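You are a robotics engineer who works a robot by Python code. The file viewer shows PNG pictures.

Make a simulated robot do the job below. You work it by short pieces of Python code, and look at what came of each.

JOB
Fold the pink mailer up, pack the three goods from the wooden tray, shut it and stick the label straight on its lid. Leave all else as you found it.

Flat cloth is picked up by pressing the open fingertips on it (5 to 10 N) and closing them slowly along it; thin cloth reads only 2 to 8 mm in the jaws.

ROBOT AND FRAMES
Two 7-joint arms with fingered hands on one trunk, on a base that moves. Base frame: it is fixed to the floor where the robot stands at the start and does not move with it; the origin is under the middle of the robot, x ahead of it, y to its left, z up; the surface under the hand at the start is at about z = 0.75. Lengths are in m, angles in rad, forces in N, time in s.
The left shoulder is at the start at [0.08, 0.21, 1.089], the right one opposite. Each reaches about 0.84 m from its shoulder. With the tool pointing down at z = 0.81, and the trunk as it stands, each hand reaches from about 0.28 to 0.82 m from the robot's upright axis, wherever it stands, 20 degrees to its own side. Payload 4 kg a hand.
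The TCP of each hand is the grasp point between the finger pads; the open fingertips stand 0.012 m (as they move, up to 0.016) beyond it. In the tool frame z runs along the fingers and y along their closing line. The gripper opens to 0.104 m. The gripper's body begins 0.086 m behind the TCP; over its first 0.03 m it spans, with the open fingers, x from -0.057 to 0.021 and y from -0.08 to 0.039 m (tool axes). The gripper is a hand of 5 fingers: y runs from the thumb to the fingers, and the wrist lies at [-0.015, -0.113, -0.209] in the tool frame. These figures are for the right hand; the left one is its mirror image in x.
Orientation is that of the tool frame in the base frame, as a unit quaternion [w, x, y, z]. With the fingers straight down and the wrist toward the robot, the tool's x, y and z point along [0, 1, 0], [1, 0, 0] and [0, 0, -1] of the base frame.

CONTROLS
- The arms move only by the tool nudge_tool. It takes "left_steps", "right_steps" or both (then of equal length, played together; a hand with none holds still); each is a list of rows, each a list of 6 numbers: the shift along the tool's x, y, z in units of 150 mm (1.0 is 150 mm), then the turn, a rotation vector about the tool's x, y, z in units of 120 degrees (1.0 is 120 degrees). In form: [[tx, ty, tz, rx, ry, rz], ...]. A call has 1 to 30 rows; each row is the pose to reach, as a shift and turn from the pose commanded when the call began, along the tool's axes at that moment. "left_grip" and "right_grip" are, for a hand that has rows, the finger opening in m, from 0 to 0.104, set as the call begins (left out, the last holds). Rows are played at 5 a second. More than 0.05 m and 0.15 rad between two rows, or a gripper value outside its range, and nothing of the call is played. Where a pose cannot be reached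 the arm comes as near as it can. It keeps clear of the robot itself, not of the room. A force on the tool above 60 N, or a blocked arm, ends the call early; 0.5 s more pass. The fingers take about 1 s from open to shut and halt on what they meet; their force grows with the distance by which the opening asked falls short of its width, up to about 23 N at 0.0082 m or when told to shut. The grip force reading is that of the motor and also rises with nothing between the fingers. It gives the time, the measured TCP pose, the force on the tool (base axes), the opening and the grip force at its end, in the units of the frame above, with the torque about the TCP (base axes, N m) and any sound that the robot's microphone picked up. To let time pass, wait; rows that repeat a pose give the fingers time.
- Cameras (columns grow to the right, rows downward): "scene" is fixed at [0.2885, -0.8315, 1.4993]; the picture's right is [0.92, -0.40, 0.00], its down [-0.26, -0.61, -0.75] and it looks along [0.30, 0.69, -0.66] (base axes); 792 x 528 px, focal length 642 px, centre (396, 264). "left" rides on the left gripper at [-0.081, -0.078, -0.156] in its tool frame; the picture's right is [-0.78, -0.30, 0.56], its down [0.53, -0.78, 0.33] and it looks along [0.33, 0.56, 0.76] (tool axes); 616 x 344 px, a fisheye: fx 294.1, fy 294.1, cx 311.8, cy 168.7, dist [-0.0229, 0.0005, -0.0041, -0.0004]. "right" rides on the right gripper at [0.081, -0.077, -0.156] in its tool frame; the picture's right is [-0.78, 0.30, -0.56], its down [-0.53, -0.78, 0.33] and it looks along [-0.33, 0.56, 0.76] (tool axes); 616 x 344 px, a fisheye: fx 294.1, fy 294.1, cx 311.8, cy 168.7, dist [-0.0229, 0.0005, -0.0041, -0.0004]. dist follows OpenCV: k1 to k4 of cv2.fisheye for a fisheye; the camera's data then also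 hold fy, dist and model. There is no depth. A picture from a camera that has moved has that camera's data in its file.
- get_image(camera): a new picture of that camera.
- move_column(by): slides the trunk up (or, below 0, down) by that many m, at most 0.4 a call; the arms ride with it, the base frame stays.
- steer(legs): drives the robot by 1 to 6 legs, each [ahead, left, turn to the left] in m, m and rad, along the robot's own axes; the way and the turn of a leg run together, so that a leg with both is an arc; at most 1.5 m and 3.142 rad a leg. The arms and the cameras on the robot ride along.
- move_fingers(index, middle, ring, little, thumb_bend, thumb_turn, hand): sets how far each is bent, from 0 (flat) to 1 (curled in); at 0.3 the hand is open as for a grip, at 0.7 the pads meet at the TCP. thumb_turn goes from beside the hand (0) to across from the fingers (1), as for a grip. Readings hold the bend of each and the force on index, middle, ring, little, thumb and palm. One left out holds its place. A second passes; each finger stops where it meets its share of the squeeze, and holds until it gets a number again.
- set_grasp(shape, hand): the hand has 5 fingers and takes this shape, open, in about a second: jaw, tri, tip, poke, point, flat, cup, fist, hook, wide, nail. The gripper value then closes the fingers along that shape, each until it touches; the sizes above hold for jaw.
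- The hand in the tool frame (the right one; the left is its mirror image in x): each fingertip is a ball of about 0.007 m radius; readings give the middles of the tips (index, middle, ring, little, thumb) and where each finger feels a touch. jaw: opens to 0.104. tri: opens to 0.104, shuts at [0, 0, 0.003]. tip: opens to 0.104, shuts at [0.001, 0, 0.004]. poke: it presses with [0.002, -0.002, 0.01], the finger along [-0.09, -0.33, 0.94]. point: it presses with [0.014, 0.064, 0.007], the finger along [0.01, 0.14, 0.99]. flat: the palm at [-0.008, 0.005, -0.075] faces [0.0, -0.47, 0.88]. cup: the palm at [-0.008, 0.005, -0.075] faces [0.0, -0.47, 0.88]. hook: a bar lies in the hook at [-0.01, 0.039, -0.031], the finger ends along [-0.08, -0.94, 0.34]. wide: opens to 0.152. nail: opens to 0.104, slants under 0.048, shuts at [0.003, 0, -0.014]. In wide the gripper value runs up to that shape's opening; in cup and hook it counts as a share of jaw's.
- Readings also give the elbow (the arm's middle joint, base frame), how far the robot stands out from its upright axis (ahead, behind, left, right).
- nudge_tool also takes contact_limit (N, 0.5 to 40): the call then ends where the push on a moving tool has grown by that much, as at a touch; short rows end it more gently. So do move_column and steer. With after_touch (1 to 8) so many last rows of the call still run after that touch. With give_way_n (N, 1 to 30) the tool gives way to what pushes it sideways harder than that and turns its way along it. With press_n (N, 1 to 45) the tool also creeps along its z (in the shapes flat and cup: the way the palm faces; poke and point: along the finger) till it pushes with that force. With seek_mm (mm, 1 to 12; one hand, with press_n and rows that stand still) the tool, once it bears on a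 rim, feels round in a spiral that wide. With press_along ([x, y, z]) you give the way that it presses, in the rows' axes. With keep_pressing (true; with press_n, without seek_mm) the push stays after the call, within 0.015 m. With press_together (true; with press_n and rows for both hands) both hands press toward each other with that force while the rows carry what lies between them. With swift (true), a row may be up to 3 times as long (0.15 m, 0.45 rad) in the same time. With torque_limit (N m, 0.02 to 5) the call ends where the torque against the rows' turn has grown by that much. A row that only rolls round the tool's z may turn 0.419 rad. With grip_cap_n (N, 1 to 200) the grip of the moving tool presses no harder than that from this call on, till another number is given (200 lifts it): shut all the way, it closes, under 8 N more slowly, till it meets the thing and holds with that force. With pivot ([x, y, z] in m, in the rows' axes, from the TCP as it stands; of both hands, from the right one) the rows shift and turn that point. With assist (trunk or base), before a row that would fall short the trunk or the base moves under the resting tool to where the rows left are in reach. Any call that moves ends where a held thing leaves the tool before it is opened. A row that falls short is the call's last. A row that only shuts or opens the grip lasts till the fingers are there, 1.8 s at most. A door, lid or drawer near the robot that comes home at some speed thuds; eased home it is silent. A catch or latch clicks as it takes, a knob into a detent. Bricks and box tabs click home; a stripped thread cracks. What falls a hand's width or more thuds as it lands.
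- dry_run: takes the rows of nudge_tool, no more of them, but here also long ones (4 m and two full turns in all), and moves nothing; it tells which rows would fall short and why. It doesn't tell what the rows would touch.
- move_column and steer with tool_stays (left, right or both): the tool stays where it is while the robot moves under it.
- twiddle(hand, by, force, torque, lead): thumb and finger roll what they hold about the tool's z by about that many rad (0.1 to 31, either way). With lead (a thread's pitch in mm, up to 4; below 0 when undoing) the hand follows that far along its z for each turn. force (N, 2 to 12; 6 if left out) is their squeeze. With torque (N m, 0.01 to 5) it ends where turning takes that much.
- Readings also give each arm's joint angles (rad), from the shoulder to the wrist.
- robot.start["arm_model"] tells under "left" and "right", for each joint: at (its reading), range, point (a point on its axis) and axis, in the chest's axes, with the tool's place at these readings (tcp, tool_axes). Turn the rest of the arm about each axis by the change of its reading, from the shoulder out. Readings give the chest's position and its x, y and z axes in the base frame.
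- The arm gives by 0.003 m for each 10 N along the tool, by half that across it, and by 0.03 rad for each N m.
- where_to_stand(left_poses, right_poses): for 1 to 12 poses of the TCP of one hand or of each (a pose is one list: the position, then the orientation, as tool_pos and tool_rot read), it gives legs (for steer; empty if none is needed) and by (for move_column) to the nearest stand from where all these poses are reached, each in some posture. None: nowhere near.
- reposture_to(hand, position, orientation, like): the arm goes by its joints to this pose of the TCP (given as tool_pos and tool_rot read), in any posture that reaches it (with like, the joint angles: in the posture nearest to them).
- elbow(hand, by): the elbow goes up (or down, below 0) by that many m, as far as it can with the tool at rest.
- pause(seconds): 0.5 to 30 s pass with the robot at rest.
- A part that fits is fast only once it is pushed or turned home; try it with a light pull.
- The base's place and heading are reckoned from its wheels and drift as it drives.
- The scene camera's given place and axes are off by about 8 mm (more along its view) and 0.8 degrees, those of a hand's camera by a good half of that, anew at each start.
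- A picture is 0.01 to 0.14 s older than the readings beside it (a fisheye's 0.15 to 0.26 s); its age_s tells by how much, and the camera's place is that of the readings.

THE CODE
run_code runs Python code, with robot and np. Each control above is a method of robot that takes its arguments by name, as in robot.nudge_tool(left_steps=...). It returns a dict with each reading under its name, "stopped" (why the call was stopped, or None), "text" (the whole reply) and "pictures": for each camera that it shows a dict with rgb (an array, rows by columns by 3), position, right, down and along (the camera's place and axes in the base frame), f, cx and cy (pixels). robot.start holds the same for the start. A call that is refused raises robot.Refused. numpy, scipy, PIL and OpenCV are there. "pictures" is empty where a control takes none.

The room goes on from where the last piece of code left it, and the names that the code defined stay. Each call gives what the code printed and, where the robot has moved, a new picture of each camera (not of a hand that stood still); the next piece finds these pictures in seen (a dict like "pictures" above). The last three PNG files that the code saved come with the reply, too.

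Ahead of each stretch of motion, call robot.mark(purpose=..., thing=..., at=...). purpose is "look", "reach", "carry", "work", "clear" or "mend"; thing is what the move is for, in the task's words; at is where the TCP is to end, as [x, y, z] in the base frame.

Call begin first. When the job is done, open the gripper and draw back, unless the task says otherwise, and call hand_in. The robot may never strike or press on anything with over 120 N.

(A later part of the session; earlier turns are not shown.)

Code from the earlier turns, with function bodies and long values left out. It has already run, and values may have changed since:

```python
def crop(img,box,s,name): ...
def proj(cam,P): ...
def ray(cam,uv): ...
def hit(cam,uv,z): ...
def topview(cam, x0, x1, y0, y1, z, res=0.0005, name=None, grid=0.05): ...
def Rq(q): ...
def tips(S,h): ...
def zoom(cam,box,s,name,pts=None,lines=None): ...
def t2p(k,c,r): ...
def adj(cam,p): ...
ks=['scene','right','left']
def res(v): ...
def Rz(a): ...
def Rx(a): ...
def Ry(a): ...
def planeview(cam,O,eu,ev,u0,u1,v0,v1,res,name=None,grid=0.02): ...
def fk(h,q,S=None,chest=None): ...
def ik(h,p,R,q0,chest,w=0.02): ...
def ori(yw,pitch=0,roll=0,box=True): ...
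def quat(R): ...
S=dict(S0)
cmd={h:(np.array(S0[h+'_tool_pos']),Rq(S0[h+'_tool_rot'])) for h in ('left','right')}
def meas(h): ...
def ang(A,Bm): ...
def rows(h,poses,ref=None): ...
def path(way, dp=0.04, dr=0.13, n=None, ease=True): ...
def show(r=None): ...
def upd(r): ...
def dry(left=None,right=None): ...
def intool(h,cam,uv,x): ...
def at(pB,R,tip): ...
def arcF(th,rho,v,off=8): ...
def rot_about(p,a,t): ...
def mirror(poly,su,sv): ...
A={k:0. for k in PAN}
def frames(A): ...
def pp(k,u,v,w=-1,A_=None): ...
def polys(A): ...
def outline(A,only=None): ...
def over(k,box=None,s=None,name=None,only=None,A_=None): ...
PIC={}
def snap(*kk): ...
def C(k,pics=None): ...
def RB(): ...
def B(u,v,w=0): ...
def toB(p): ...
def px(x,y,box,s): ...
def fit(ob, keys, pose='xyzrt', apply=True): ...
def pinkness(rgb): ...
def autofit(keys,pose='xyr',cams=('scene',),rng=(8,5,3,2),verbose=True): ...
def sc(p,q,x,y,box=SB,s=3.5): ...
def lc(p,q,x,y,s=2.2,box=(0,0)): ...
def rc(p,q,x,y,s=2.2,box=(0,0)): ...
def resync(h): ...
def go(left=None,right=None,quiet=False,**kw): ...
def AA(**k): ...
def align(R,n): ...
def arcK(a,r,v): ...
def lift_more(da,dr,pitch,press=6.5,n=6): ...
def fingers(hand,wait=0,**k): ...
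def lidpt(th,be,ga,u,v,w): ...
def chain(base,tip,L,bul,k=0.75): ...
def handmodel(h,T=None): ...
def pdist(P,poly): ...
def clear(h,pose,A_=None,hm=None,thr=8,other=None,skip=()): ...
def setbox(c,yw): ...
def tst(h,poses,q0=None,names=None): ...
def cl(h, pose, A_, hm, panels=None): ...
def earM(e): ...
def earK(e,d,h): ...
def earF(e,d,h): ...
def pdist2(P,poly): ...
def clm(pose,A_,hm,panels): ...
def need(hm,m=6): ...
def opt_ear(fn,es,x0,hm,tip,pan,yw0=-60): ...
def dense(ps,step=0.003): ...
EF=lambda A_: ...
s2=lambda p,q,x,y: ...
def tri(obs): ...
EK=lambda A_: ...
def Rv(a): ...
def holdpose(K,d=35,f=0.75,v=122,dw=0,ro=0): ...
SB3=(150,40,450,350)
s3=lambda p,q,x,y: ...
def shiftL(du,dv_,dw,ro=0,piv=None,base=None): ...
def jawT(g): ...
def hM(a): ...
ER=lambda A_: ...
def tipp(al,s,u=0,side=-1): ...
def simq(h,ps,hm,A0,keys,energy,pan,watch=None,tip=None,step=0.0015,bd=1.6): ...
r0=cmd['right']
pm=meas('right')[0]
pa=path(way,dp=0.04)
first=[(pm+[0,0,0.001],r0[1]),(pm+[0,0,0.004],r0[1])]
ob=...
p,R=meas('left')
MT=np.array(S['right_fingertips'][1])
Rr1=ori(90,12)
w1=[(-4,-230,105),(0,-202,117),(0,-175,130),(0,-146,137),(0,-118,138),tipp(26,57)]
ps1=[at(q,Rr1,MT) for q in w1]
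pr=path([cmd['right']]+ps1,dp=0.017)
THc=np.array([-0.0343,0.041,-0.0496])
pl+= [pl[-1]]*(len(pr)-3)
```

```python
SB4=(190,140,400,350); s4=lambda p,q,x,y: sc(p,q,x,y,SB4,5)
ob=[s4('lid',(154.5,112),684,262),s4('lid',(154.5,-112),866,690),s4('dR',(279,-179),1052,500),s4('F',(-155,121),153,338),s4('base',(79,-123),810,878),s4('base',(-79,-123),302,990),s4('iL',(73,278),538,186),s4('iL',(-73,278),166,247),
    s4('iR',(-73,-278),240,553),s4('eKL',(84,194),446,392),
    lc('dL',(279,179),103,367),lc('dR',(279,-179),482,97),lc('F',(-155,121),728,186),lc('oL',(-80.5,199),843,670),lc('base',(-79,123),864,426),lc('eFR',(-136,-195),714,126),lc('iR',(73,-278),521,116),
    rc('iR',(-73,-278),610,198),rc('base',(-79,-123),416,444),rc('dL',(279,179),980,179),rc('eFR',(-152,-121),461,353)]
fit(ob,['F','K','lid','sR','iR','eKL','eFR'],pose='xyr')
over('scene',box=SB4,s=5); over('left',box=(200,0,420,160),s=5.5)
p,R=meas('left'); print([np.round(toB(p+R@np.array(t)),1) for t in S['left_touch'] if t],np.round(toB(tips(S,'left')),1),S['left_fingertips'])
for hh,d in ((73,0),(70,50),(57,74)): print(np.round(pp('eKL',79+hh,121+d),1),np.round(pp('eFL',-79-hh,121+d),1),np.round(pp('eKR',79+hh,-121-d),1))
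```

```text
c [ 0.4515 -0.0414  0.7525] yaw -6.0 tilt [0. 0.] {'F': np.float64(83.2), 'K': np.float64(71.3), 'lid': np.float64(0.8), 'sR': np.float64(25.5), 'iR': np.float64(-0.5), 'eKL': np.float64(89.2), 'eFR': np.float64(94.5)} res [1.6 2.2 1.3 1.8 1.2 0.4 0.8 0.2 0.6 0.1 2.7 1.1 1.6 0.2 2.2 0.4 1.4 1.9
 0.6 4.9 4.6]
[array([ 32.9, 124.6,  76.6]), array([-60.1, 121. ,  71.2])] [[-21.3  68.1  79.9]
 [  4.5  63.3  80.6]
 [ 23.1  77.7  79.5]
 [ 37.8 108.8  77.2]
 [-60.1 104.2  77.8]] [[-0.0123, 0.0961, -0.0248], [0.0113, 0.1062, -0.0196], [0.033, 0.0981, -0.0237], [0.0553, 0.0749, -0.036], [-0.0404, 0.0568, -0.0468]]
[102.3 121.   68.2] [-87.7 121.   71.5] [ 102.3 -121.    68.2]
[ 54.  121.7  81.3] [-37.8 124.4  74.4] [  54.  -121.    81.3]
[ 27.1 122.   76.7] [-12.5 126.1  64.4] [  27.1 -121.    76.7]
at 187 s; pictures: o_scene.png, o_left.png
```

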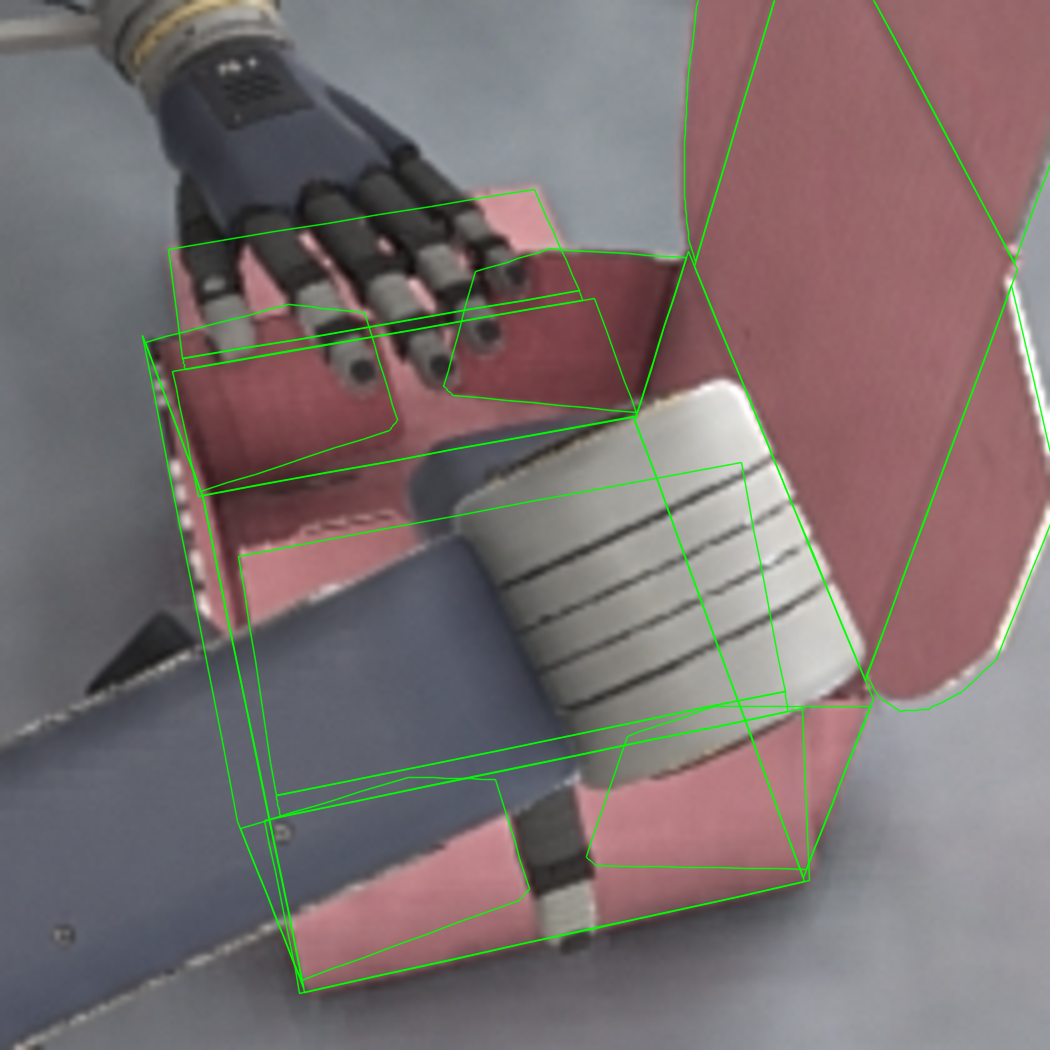

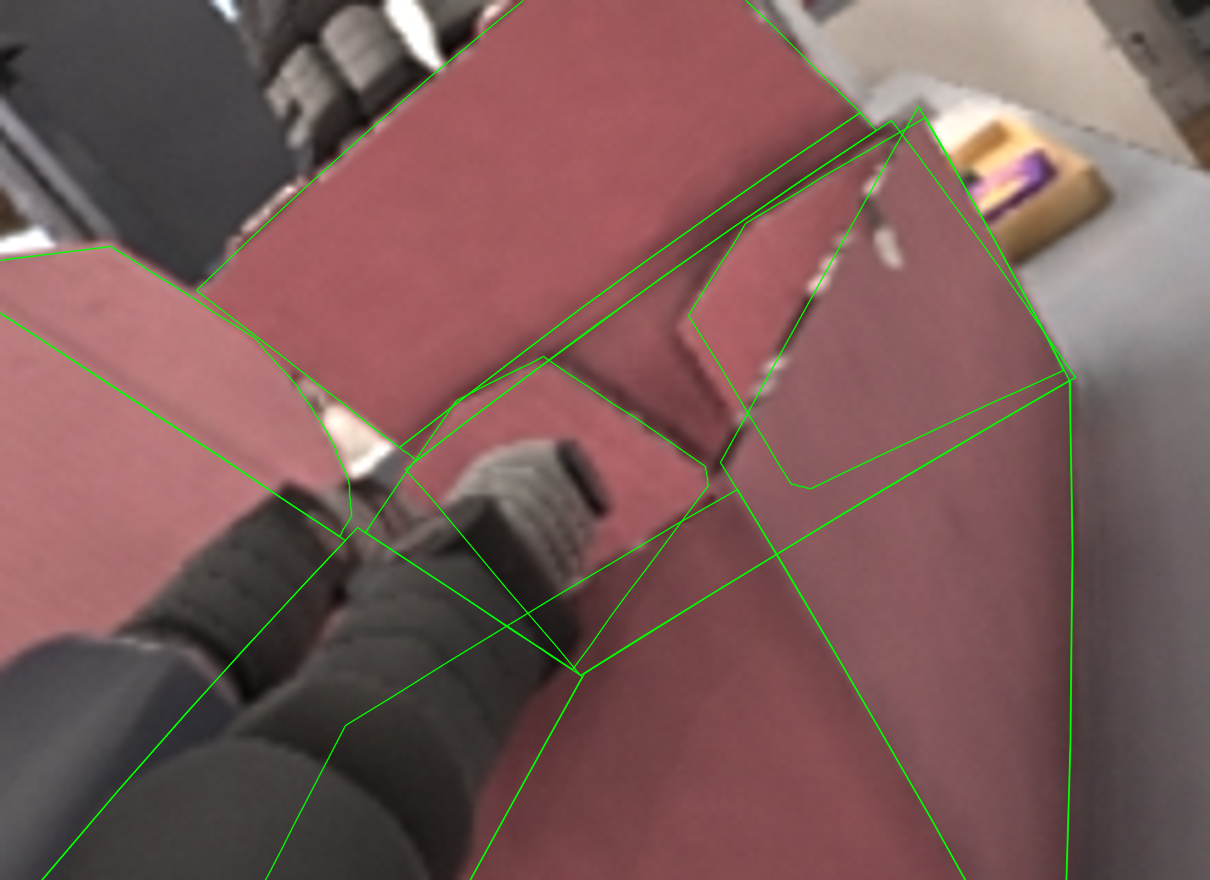

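```python
A.update(sR=13,iR=12,oR=91,lid=-2,K=72)
THc=np.array([-0.0359,0.0396,-0.0499])
pl=[shiftL(-8.3*t,0,2.0*t,5.3*t,piv=THc) for t in (0.2,0.5,0.8,1)]
g2=0.060; MT2=jawT(g2)[1]
tgt=at(tipp(30,57),ori(90,12),MT2)
pr=[(cmd['right'][0]+(tgt[0]-cmd['right'][0])*t,tgt[1]) for t in (0.3,0.65,0.9,1)]
robot.mark(purpose='mend',thing="the mailer's back wall: draw its ear down again",at=list(pl[-1][0]))
r=go(left=pl,right=pr,right_grip=g2)
print(np.round(toB(tips(S,'right')),1),S['right_fingertips'],meas('right')[0]-pr[-1][0])
p,R=meas('left'); print([np.round(toB(p+R@np.array(t)),1) for t in S['left_touch'] if t],np.round(toB(tips(S,'left')),1))
A.update(F=77.5,K=77.5,sR=15,iR=14)
snap(); over('scene',box=SB4,s=5); over('left')
```

```text
t 188.3 stopped: None
left B [-41.2 137.6   7.8] xyz [0.4248 0.0997 0.7603] F [-0.4, 0.7, 6.5] gap 0.096 ff [0.0, 0.1, 0.1, 1.3, 5.4, 0.1] elb [0.1219, 0.2673, 0.9251] err [2.  0.3 4.3] 0.013
right B [ -10.9 -136.4  132.7] xyz [ 0.4264 -0.1759  0.8852] F [-0.6, -2.2, 0.1] gap 0.0591 ff [0.1, 1.4, 0.0, 0.1, 0.1, 0.1] elb [0.1472, -0.3435, 0.9594] err [ 0.2  0.8 -0.1] 0.01
  > left_touch: [-, -, -, [0.0555, 0.0596, -0.0417], [-0.0358, 0.0401, -0.0488]]
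  > right_touch: [-, [-0.0109, 0.0544, -0.0025], -, -, -]
  > left joints allow a turn about the tool's z of: [1.745, -2.793]
  > right joints allow a turn about the tool's z of: [2.443, -2.269]
[[ -17.1 -101.1  136.3]
 [   0.4 -100.9  136.6]
 [  16.4  -99.3  140.8]
 [  31.6 -101.6  151.5]
 [ -10.7 -172.1  122.7]] [[0.0063, 0.0353, 0.0035], [-0.0112, 0.0356, 0.0032], [-0.0272, 0.038, -0.0006], [-0.0424, 0.0379, -0.0116], [-0.0003, -0.037, 0.0027]] [ 1.94799058e-04  7.86116508e-04 -7.18160857e-05]
[array([ 25.8, 124.5,  68.7]), array([-67.7, 120.8,  73.3])] [[-28.8  68.6  79.2]
 [ -3.1  63.7  77.7]
 [ 15.4  78.   75. ]
 [ 28.4 108.9  71.2]
 [-68.  105.6  80.7]]
at 188 s; pictures: scene, right, left, o_scene.png, o_left.png
```

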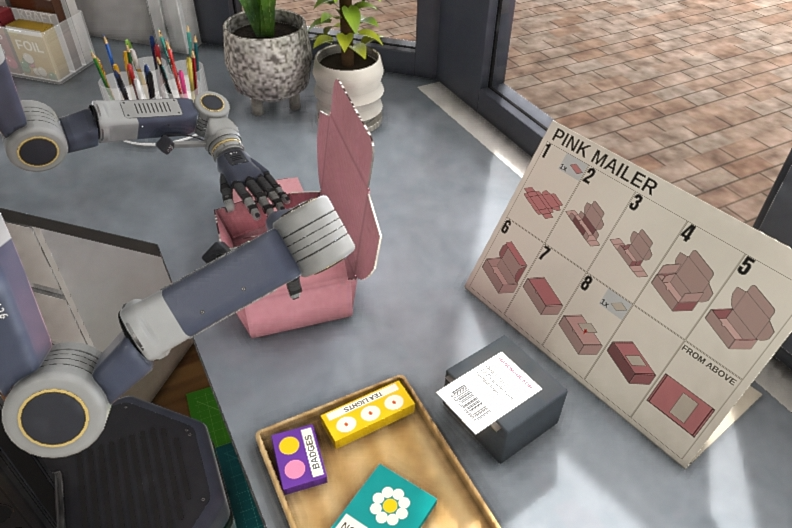

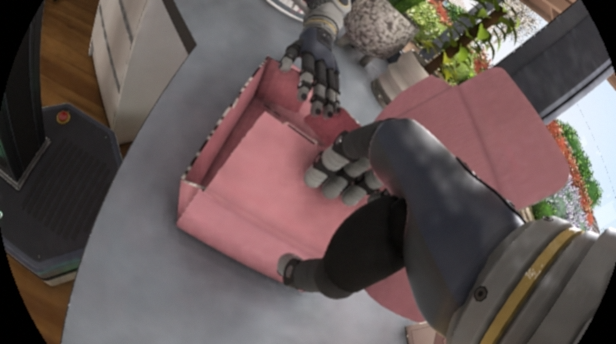

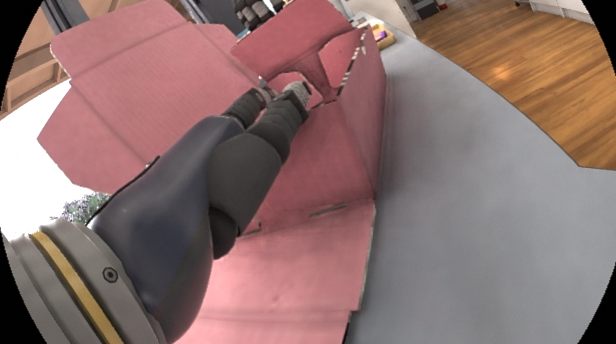

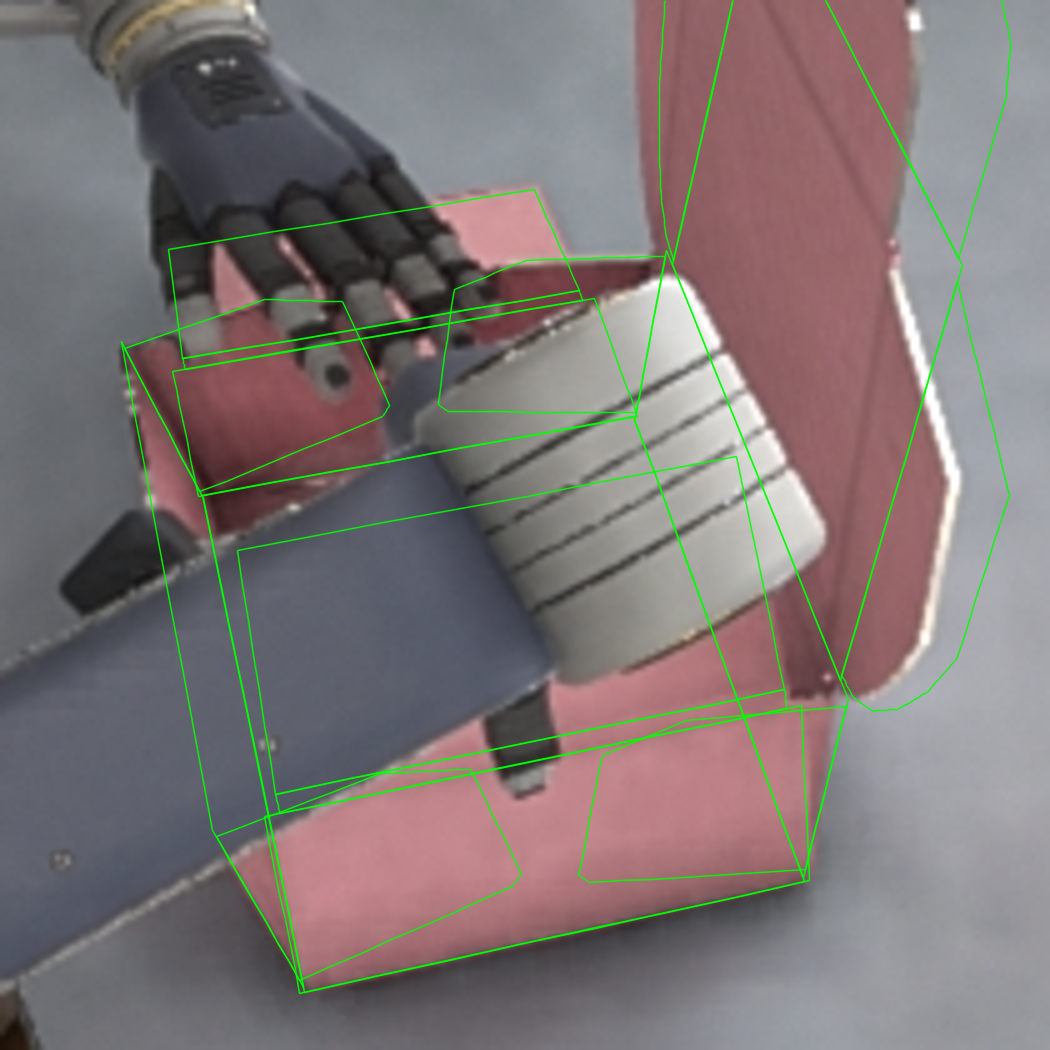

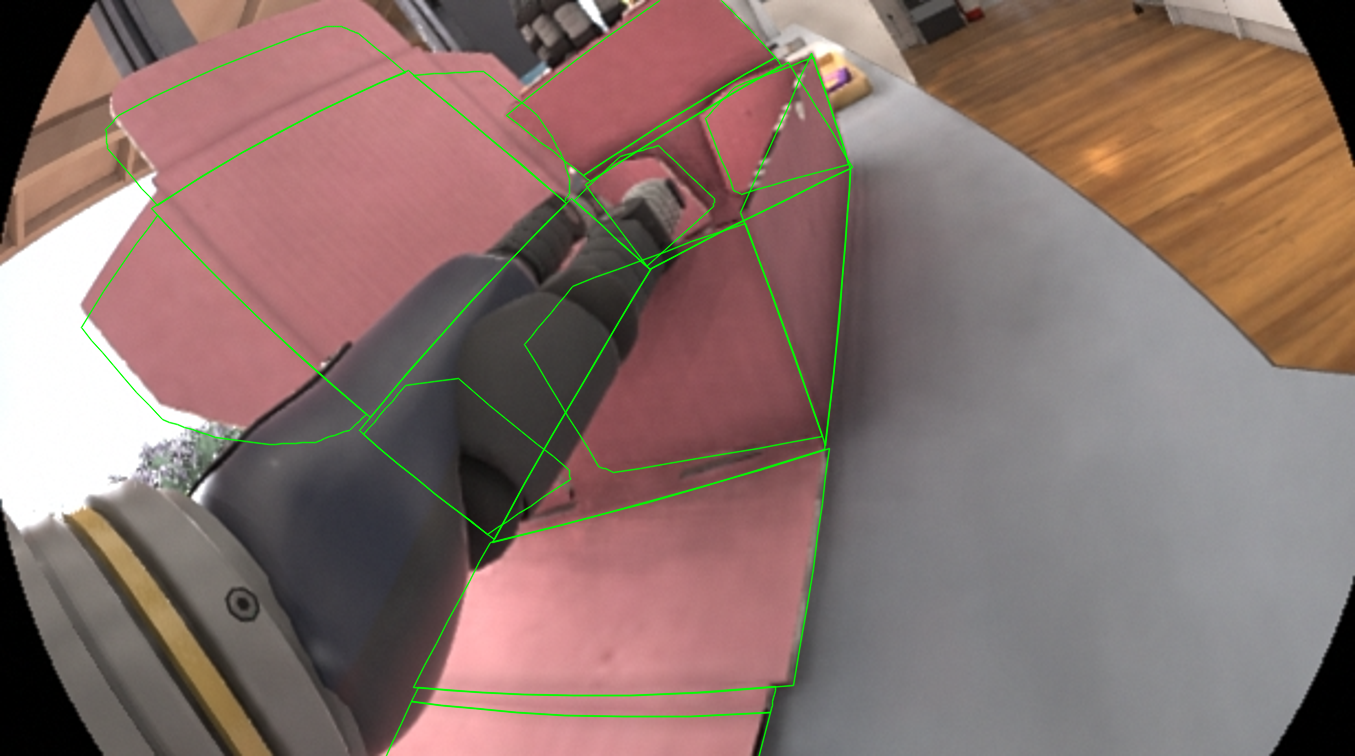

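```python
ob=[s4('lid',(154.5,112),655,262),s4('lid',(154.5,-112),828,680),s4('dR',(279,-179),959,480),s4('F',(-155,121),124,345),s4('base',(79,-123),808,878),s4('base',(-79,-123),302,990),s4('iL',(73,278),538,186),s4('iL',(-73,278),166,247),s4('eKR',(152,-121),837,700),
    lc('dL',(279,179),81,305),lc('dR',(279,-179),490,54),lc('F',(-155,121),746,214),lc('oL',(-80.5,199),791,684),lc('base',(-79,123),826,448),lc('eFR',(-136,-195),703,116),lc('iR',(73,-278),508,110),lc('eKR',(136,-195),655,157)]
fit(ob,['F','K','lid','iR','eFR','eKR'],pose='xyr')
over('left',box=(200,0,420,160),s=5.5); over('right',box=(150,30,450,320),s=4)
for hh,d in ((73,0),(70,50),(57,74)): print(np.round(pp('eKL',79+hh,121+d),1),np.round(pp('eFL',-79-hh,121+d),1),np.round(pp('eKR',79+hh,-121-d),1),np.round(pp('eFR',-79-hh,-121-d),1))
```

```text
c [ 0.4519 -0.0411  0.7525] yaw -5.8 tilt [0. 0.] {'F': np.float64(75.7), 'K': np.float64(80.4), 'lid': np.float64(0.1), 'iR': np.float64(8.0), 'eFR': np.float64(96.9), 'eKR': np.float64(101.9)} res [0.8 0.4 3.  1.5 0.4 0.9 1.  0.1 0.5 1.7 1.8 1.5 0.3 1.7 0.6 0.7 0. ]
[ 91.1 121.   71. ] [-97.  121.   69.8] [  91.1 -121.    71. ] [ -97.  -121.    69.8]
[ 41.3 121.7  76.3] [-47.9 124.4  79.1] [  42.4 -110.7   76.2] [ -48.1 -115.    79.1]
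[ 15.5 122.   67.5] [-21.5 126.1  72.4] [  17.1 -105.8   67.2] [ -21.8 -112.1   72.3]
at 188 s; pictures: o_left.png, o_right.png
```

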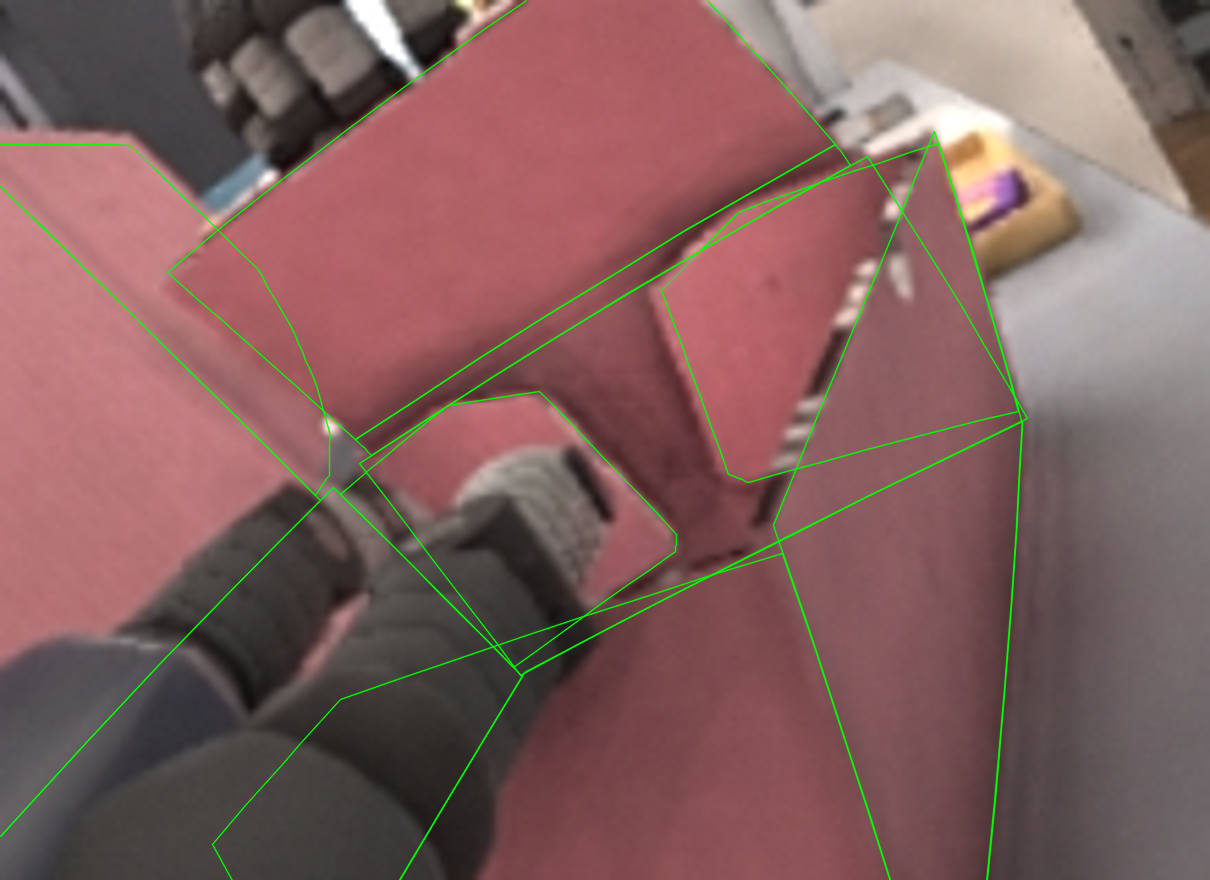

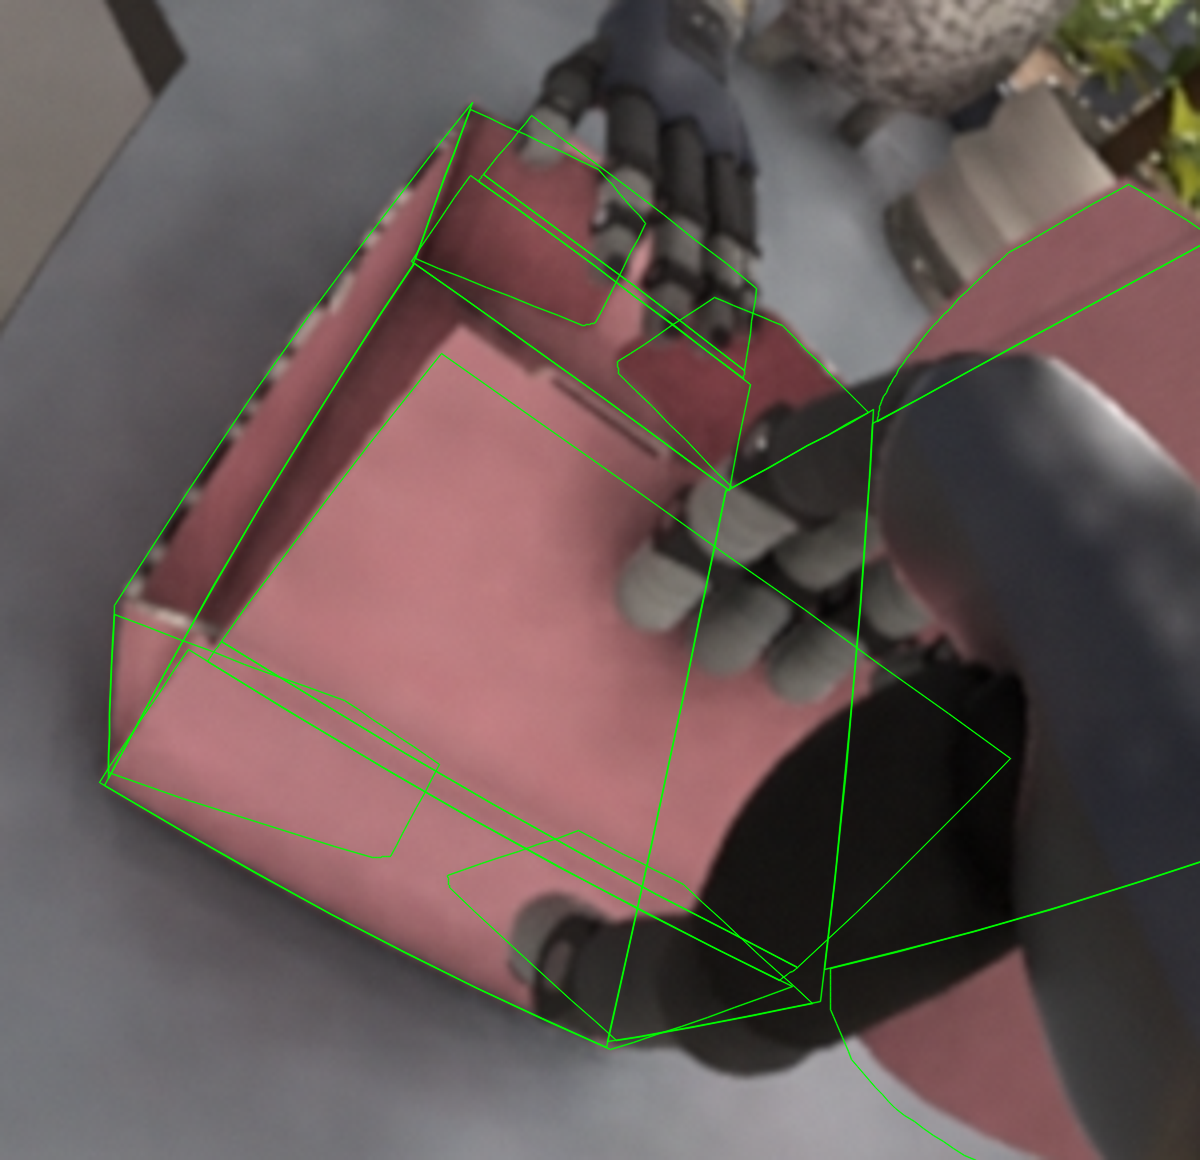

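```python
snap(); old={k:PIC[k]['rgb'].astype(float) for k in ks}
r=upd(robot.pause(seconds=2)); show(r)
p,R=meas('left'); print([np.round(toB(p+R@np.array(t)),1) for t in S['left_touch'] if t],np.round(toB(tips(S,'left')),1))
snap(); over('left',box=(200,0,420,160),s=5.5); over('scene',box=SB4,s=5)
```

```text
t 190.3 stopped: None
left B [-43.3 137.2   8.2] xyz [0.4228 0.0998 0.7607] F [-0.2, 0.2, 6.3] gap 0.096 ff [0.0, 0.0, 0.0, 0.1, 5.8, 0.0] elb [0.1259, 0.2648, 0.9245] err [-0.   0.4  4.7] 0.005
right B [ -11.6 -136.7  133.1] xyz [ 0.4264 -0.1759  0.8856] F [0.0, -0.4, 1.2] gap 0.0606 ff [0.0, 1.4, 0.0, 0.0, 0.0, 0.0] elb [0.1472, -0.3435, 0.9594] err [0.2 0.8 0.3] 0.007
  > left_mean force: [0.28, 0.11, 6.08]
  > left_touch: [-, -, -, -, [-0.0322, 0.0412, -0.0487]]
  > right_mean force: [-0.37, -0.89, 0.67]
  > right_touch: [-, [-0.0108, 0.053, -0.0013], -, -, -]
[array([-65.4, 120.3,  74. ])] [[-30.3  68.2  79.4]
 [ -4.6  63.3  77.7]
 [ 13.9  77.5  74.9]
 [ 28.5 107.7  72.5]
 [-63.8 104.7  81.2]]
at 190 s; pictures: scene, o_left.png, o_scene.png
```

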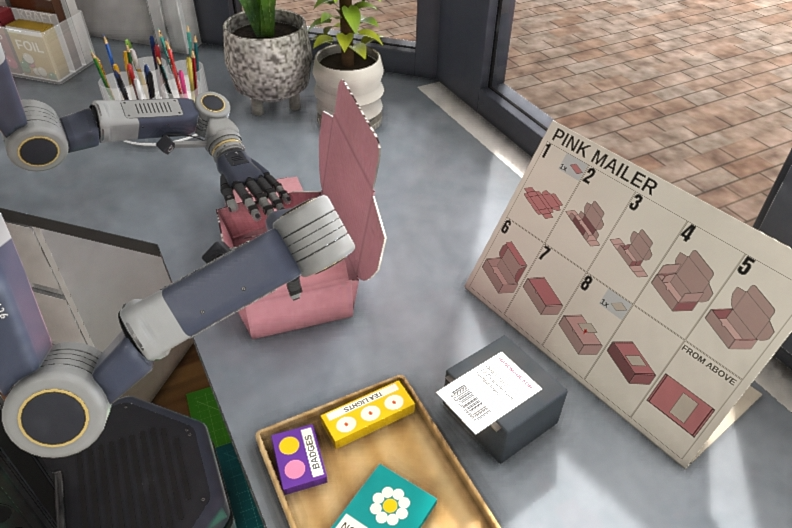

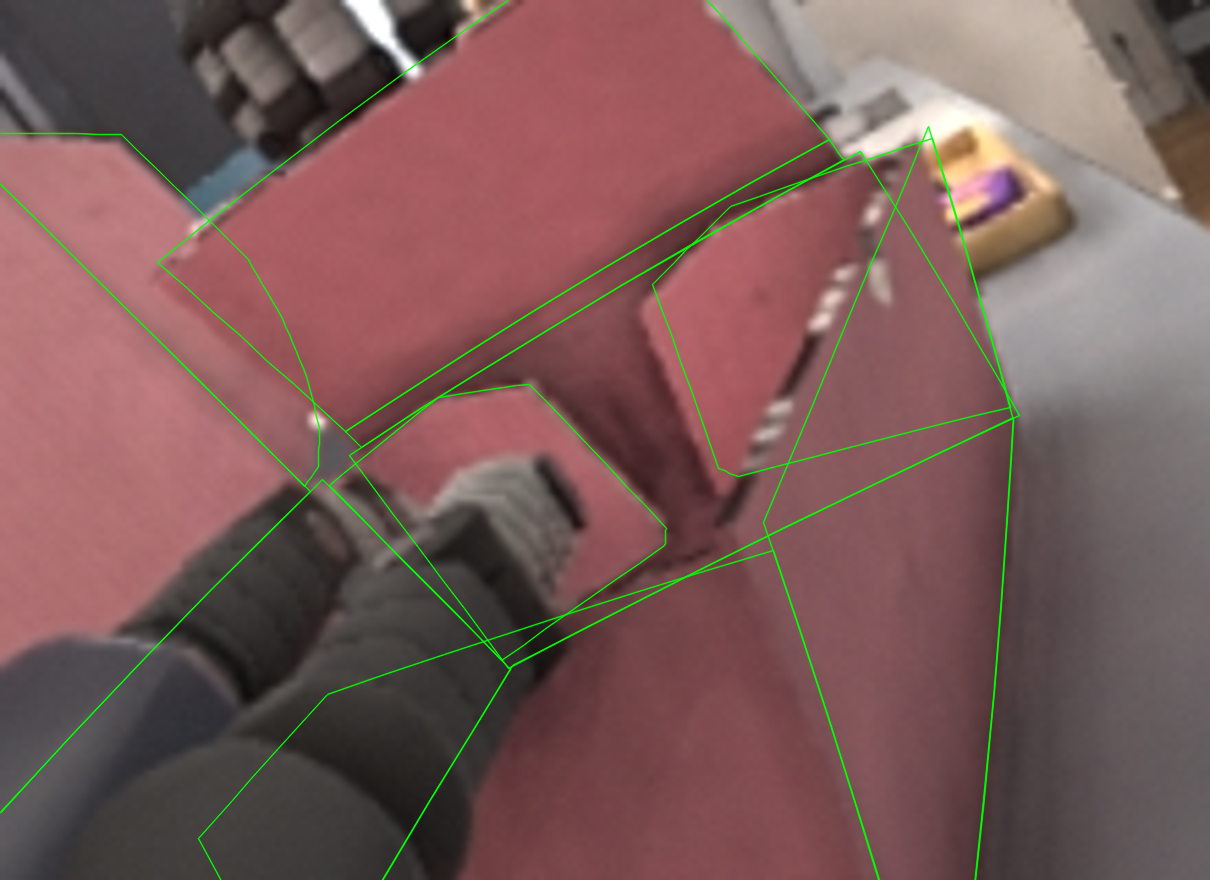

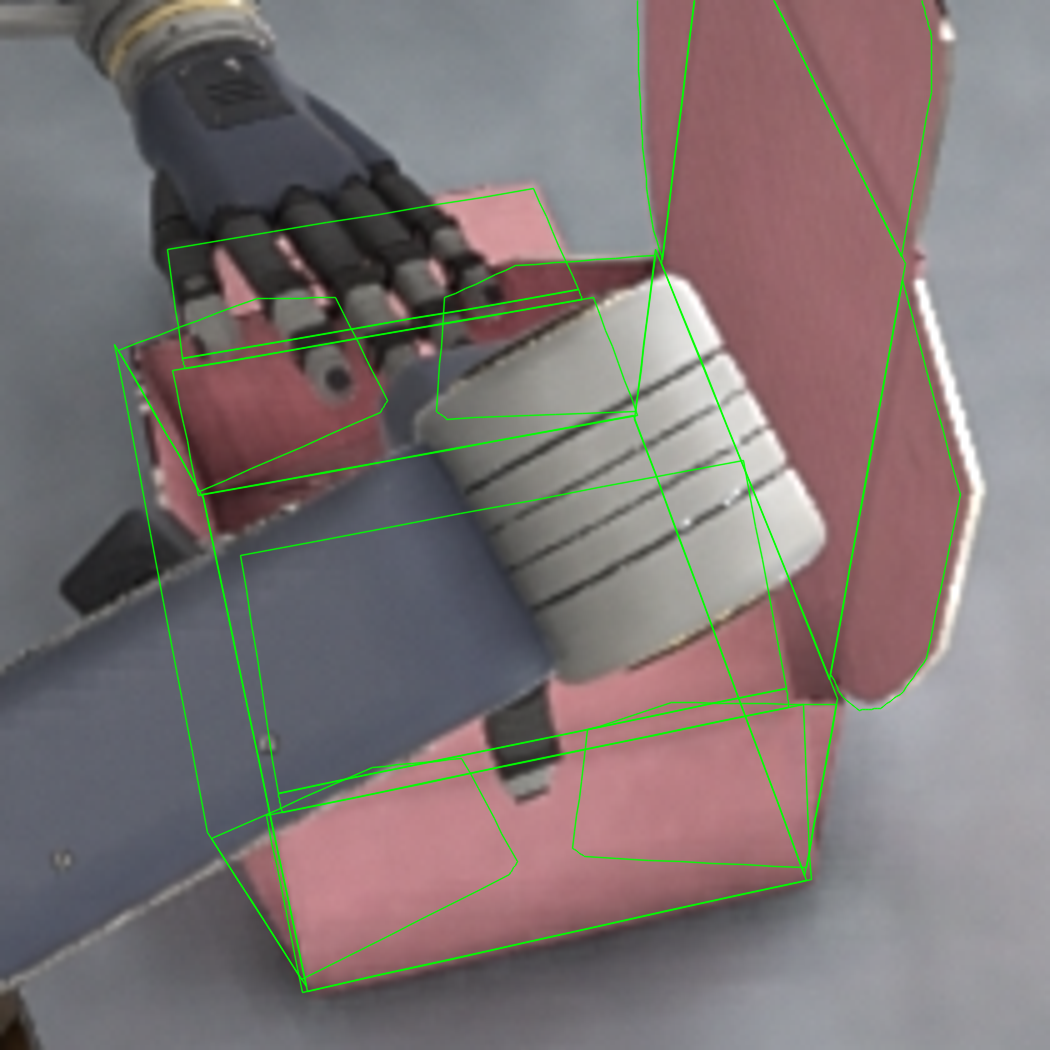

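```python
THc=np.array([-0.0322,0.0412,-0.0487])
pl=[shiftL(10*t,0,-1.6*t,-3.0*t,piv=THc) for t in (0.15,0.4,0.7,0.9,1)]
MT2=np.array(S['right_fingertips'][1])
pr=[at(tipp(al,57),ori(90,12),MT2) for al in (33,39,46,52,55)]
robot.mark(purpose='work',thing="the mailer's right side wall: bend its inner panel over, walls held upright",at=list(pr[-1][0]))
r=go(left=pl,right=pr)
print(np.round(toB(tips(S,'right')),1),S['right_fingertips'],meas('right')[0]-pr[-1][0])
p,R=meas('left'); print([np.round(toB(p+R@np.array(t)),1) for t in S['left_touch'] if t],np.round(toB(tips(S,'left')),1))
A.update(F=87,K=79,sR=28,iR=24,oR=92,lid=-1)
snap(); over('scene',box=SB4,s=5); over('left'); over('right',box=(150,30,450,320),s=4)
```

```text
t 191.8 stopped: None
left B [-29.1 136.1   7. ] xyz [0.4368 0.0973 0.7595] F [-2.4, 0.6, 8.9] gap 0.096 ff [0.0, 0.0, 0.1, 2.9, 6.3, 0.0] elb [0.1319, 0.2729, 0.9268] err [ 0.6 -0.8  3.9] 0.013
right B [ -11.6 -112.3  117.5] xyz [ 0.4289 -0.1516  0.87  ] F [-1.1, -1.5, 1.4] gap 0.0595 ff [1.7, 0.2, 0.0, 0.0, 0.0, 0.0] elb [0.1425, -0.3315, 0.9541] err [-0.6  2.5  1.1] 0.008
  > left_touch: [-, -, -, [0.0552, 0.0583, -0.0475], [-0.0344, 0.041, -0.0491]]
  > right_touch: [[0.0098, 0.0383, 0.0105], -, -, -, -]
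  > left joints allow a turn about the tool's z of: [1.745, -4.189]
  > right joints allow a turn about the tool's z of: [2.443, -2.269]
[[ -17.4  -76.4  122.4]
 [  -1.8  -75.1  120.3]
 [  15.7  -75.3  125.7]
 [  30.9  -77.6  136.4]
 [ -11.7 -148.5  107.2]] [[0.0059, 0.0361, 0.0024], [-0.0097, 0.037, 0.0047], [-0.0272, 0.038, -0.0006], [-0.0424, 0.0379, -0.0116], [0.0, -0.0375, 0.0028]] [-0.00056325  0.00251108  0.0011281 ]
[array([ 33.5, 127.2,  75.5]), array([-57.3, 119.3,  71.8])] [[-20.4  67.4  79.1]
 [  5.3  62.4  78.9]
 [ 24.   76.7  77.2]
 [ 36.9 107.5  73.5]
 [-56.7 104.   78.4]]
at 192 s; pictures: scene, right, left, o_scene.png, o_left.png, o_right.png
```

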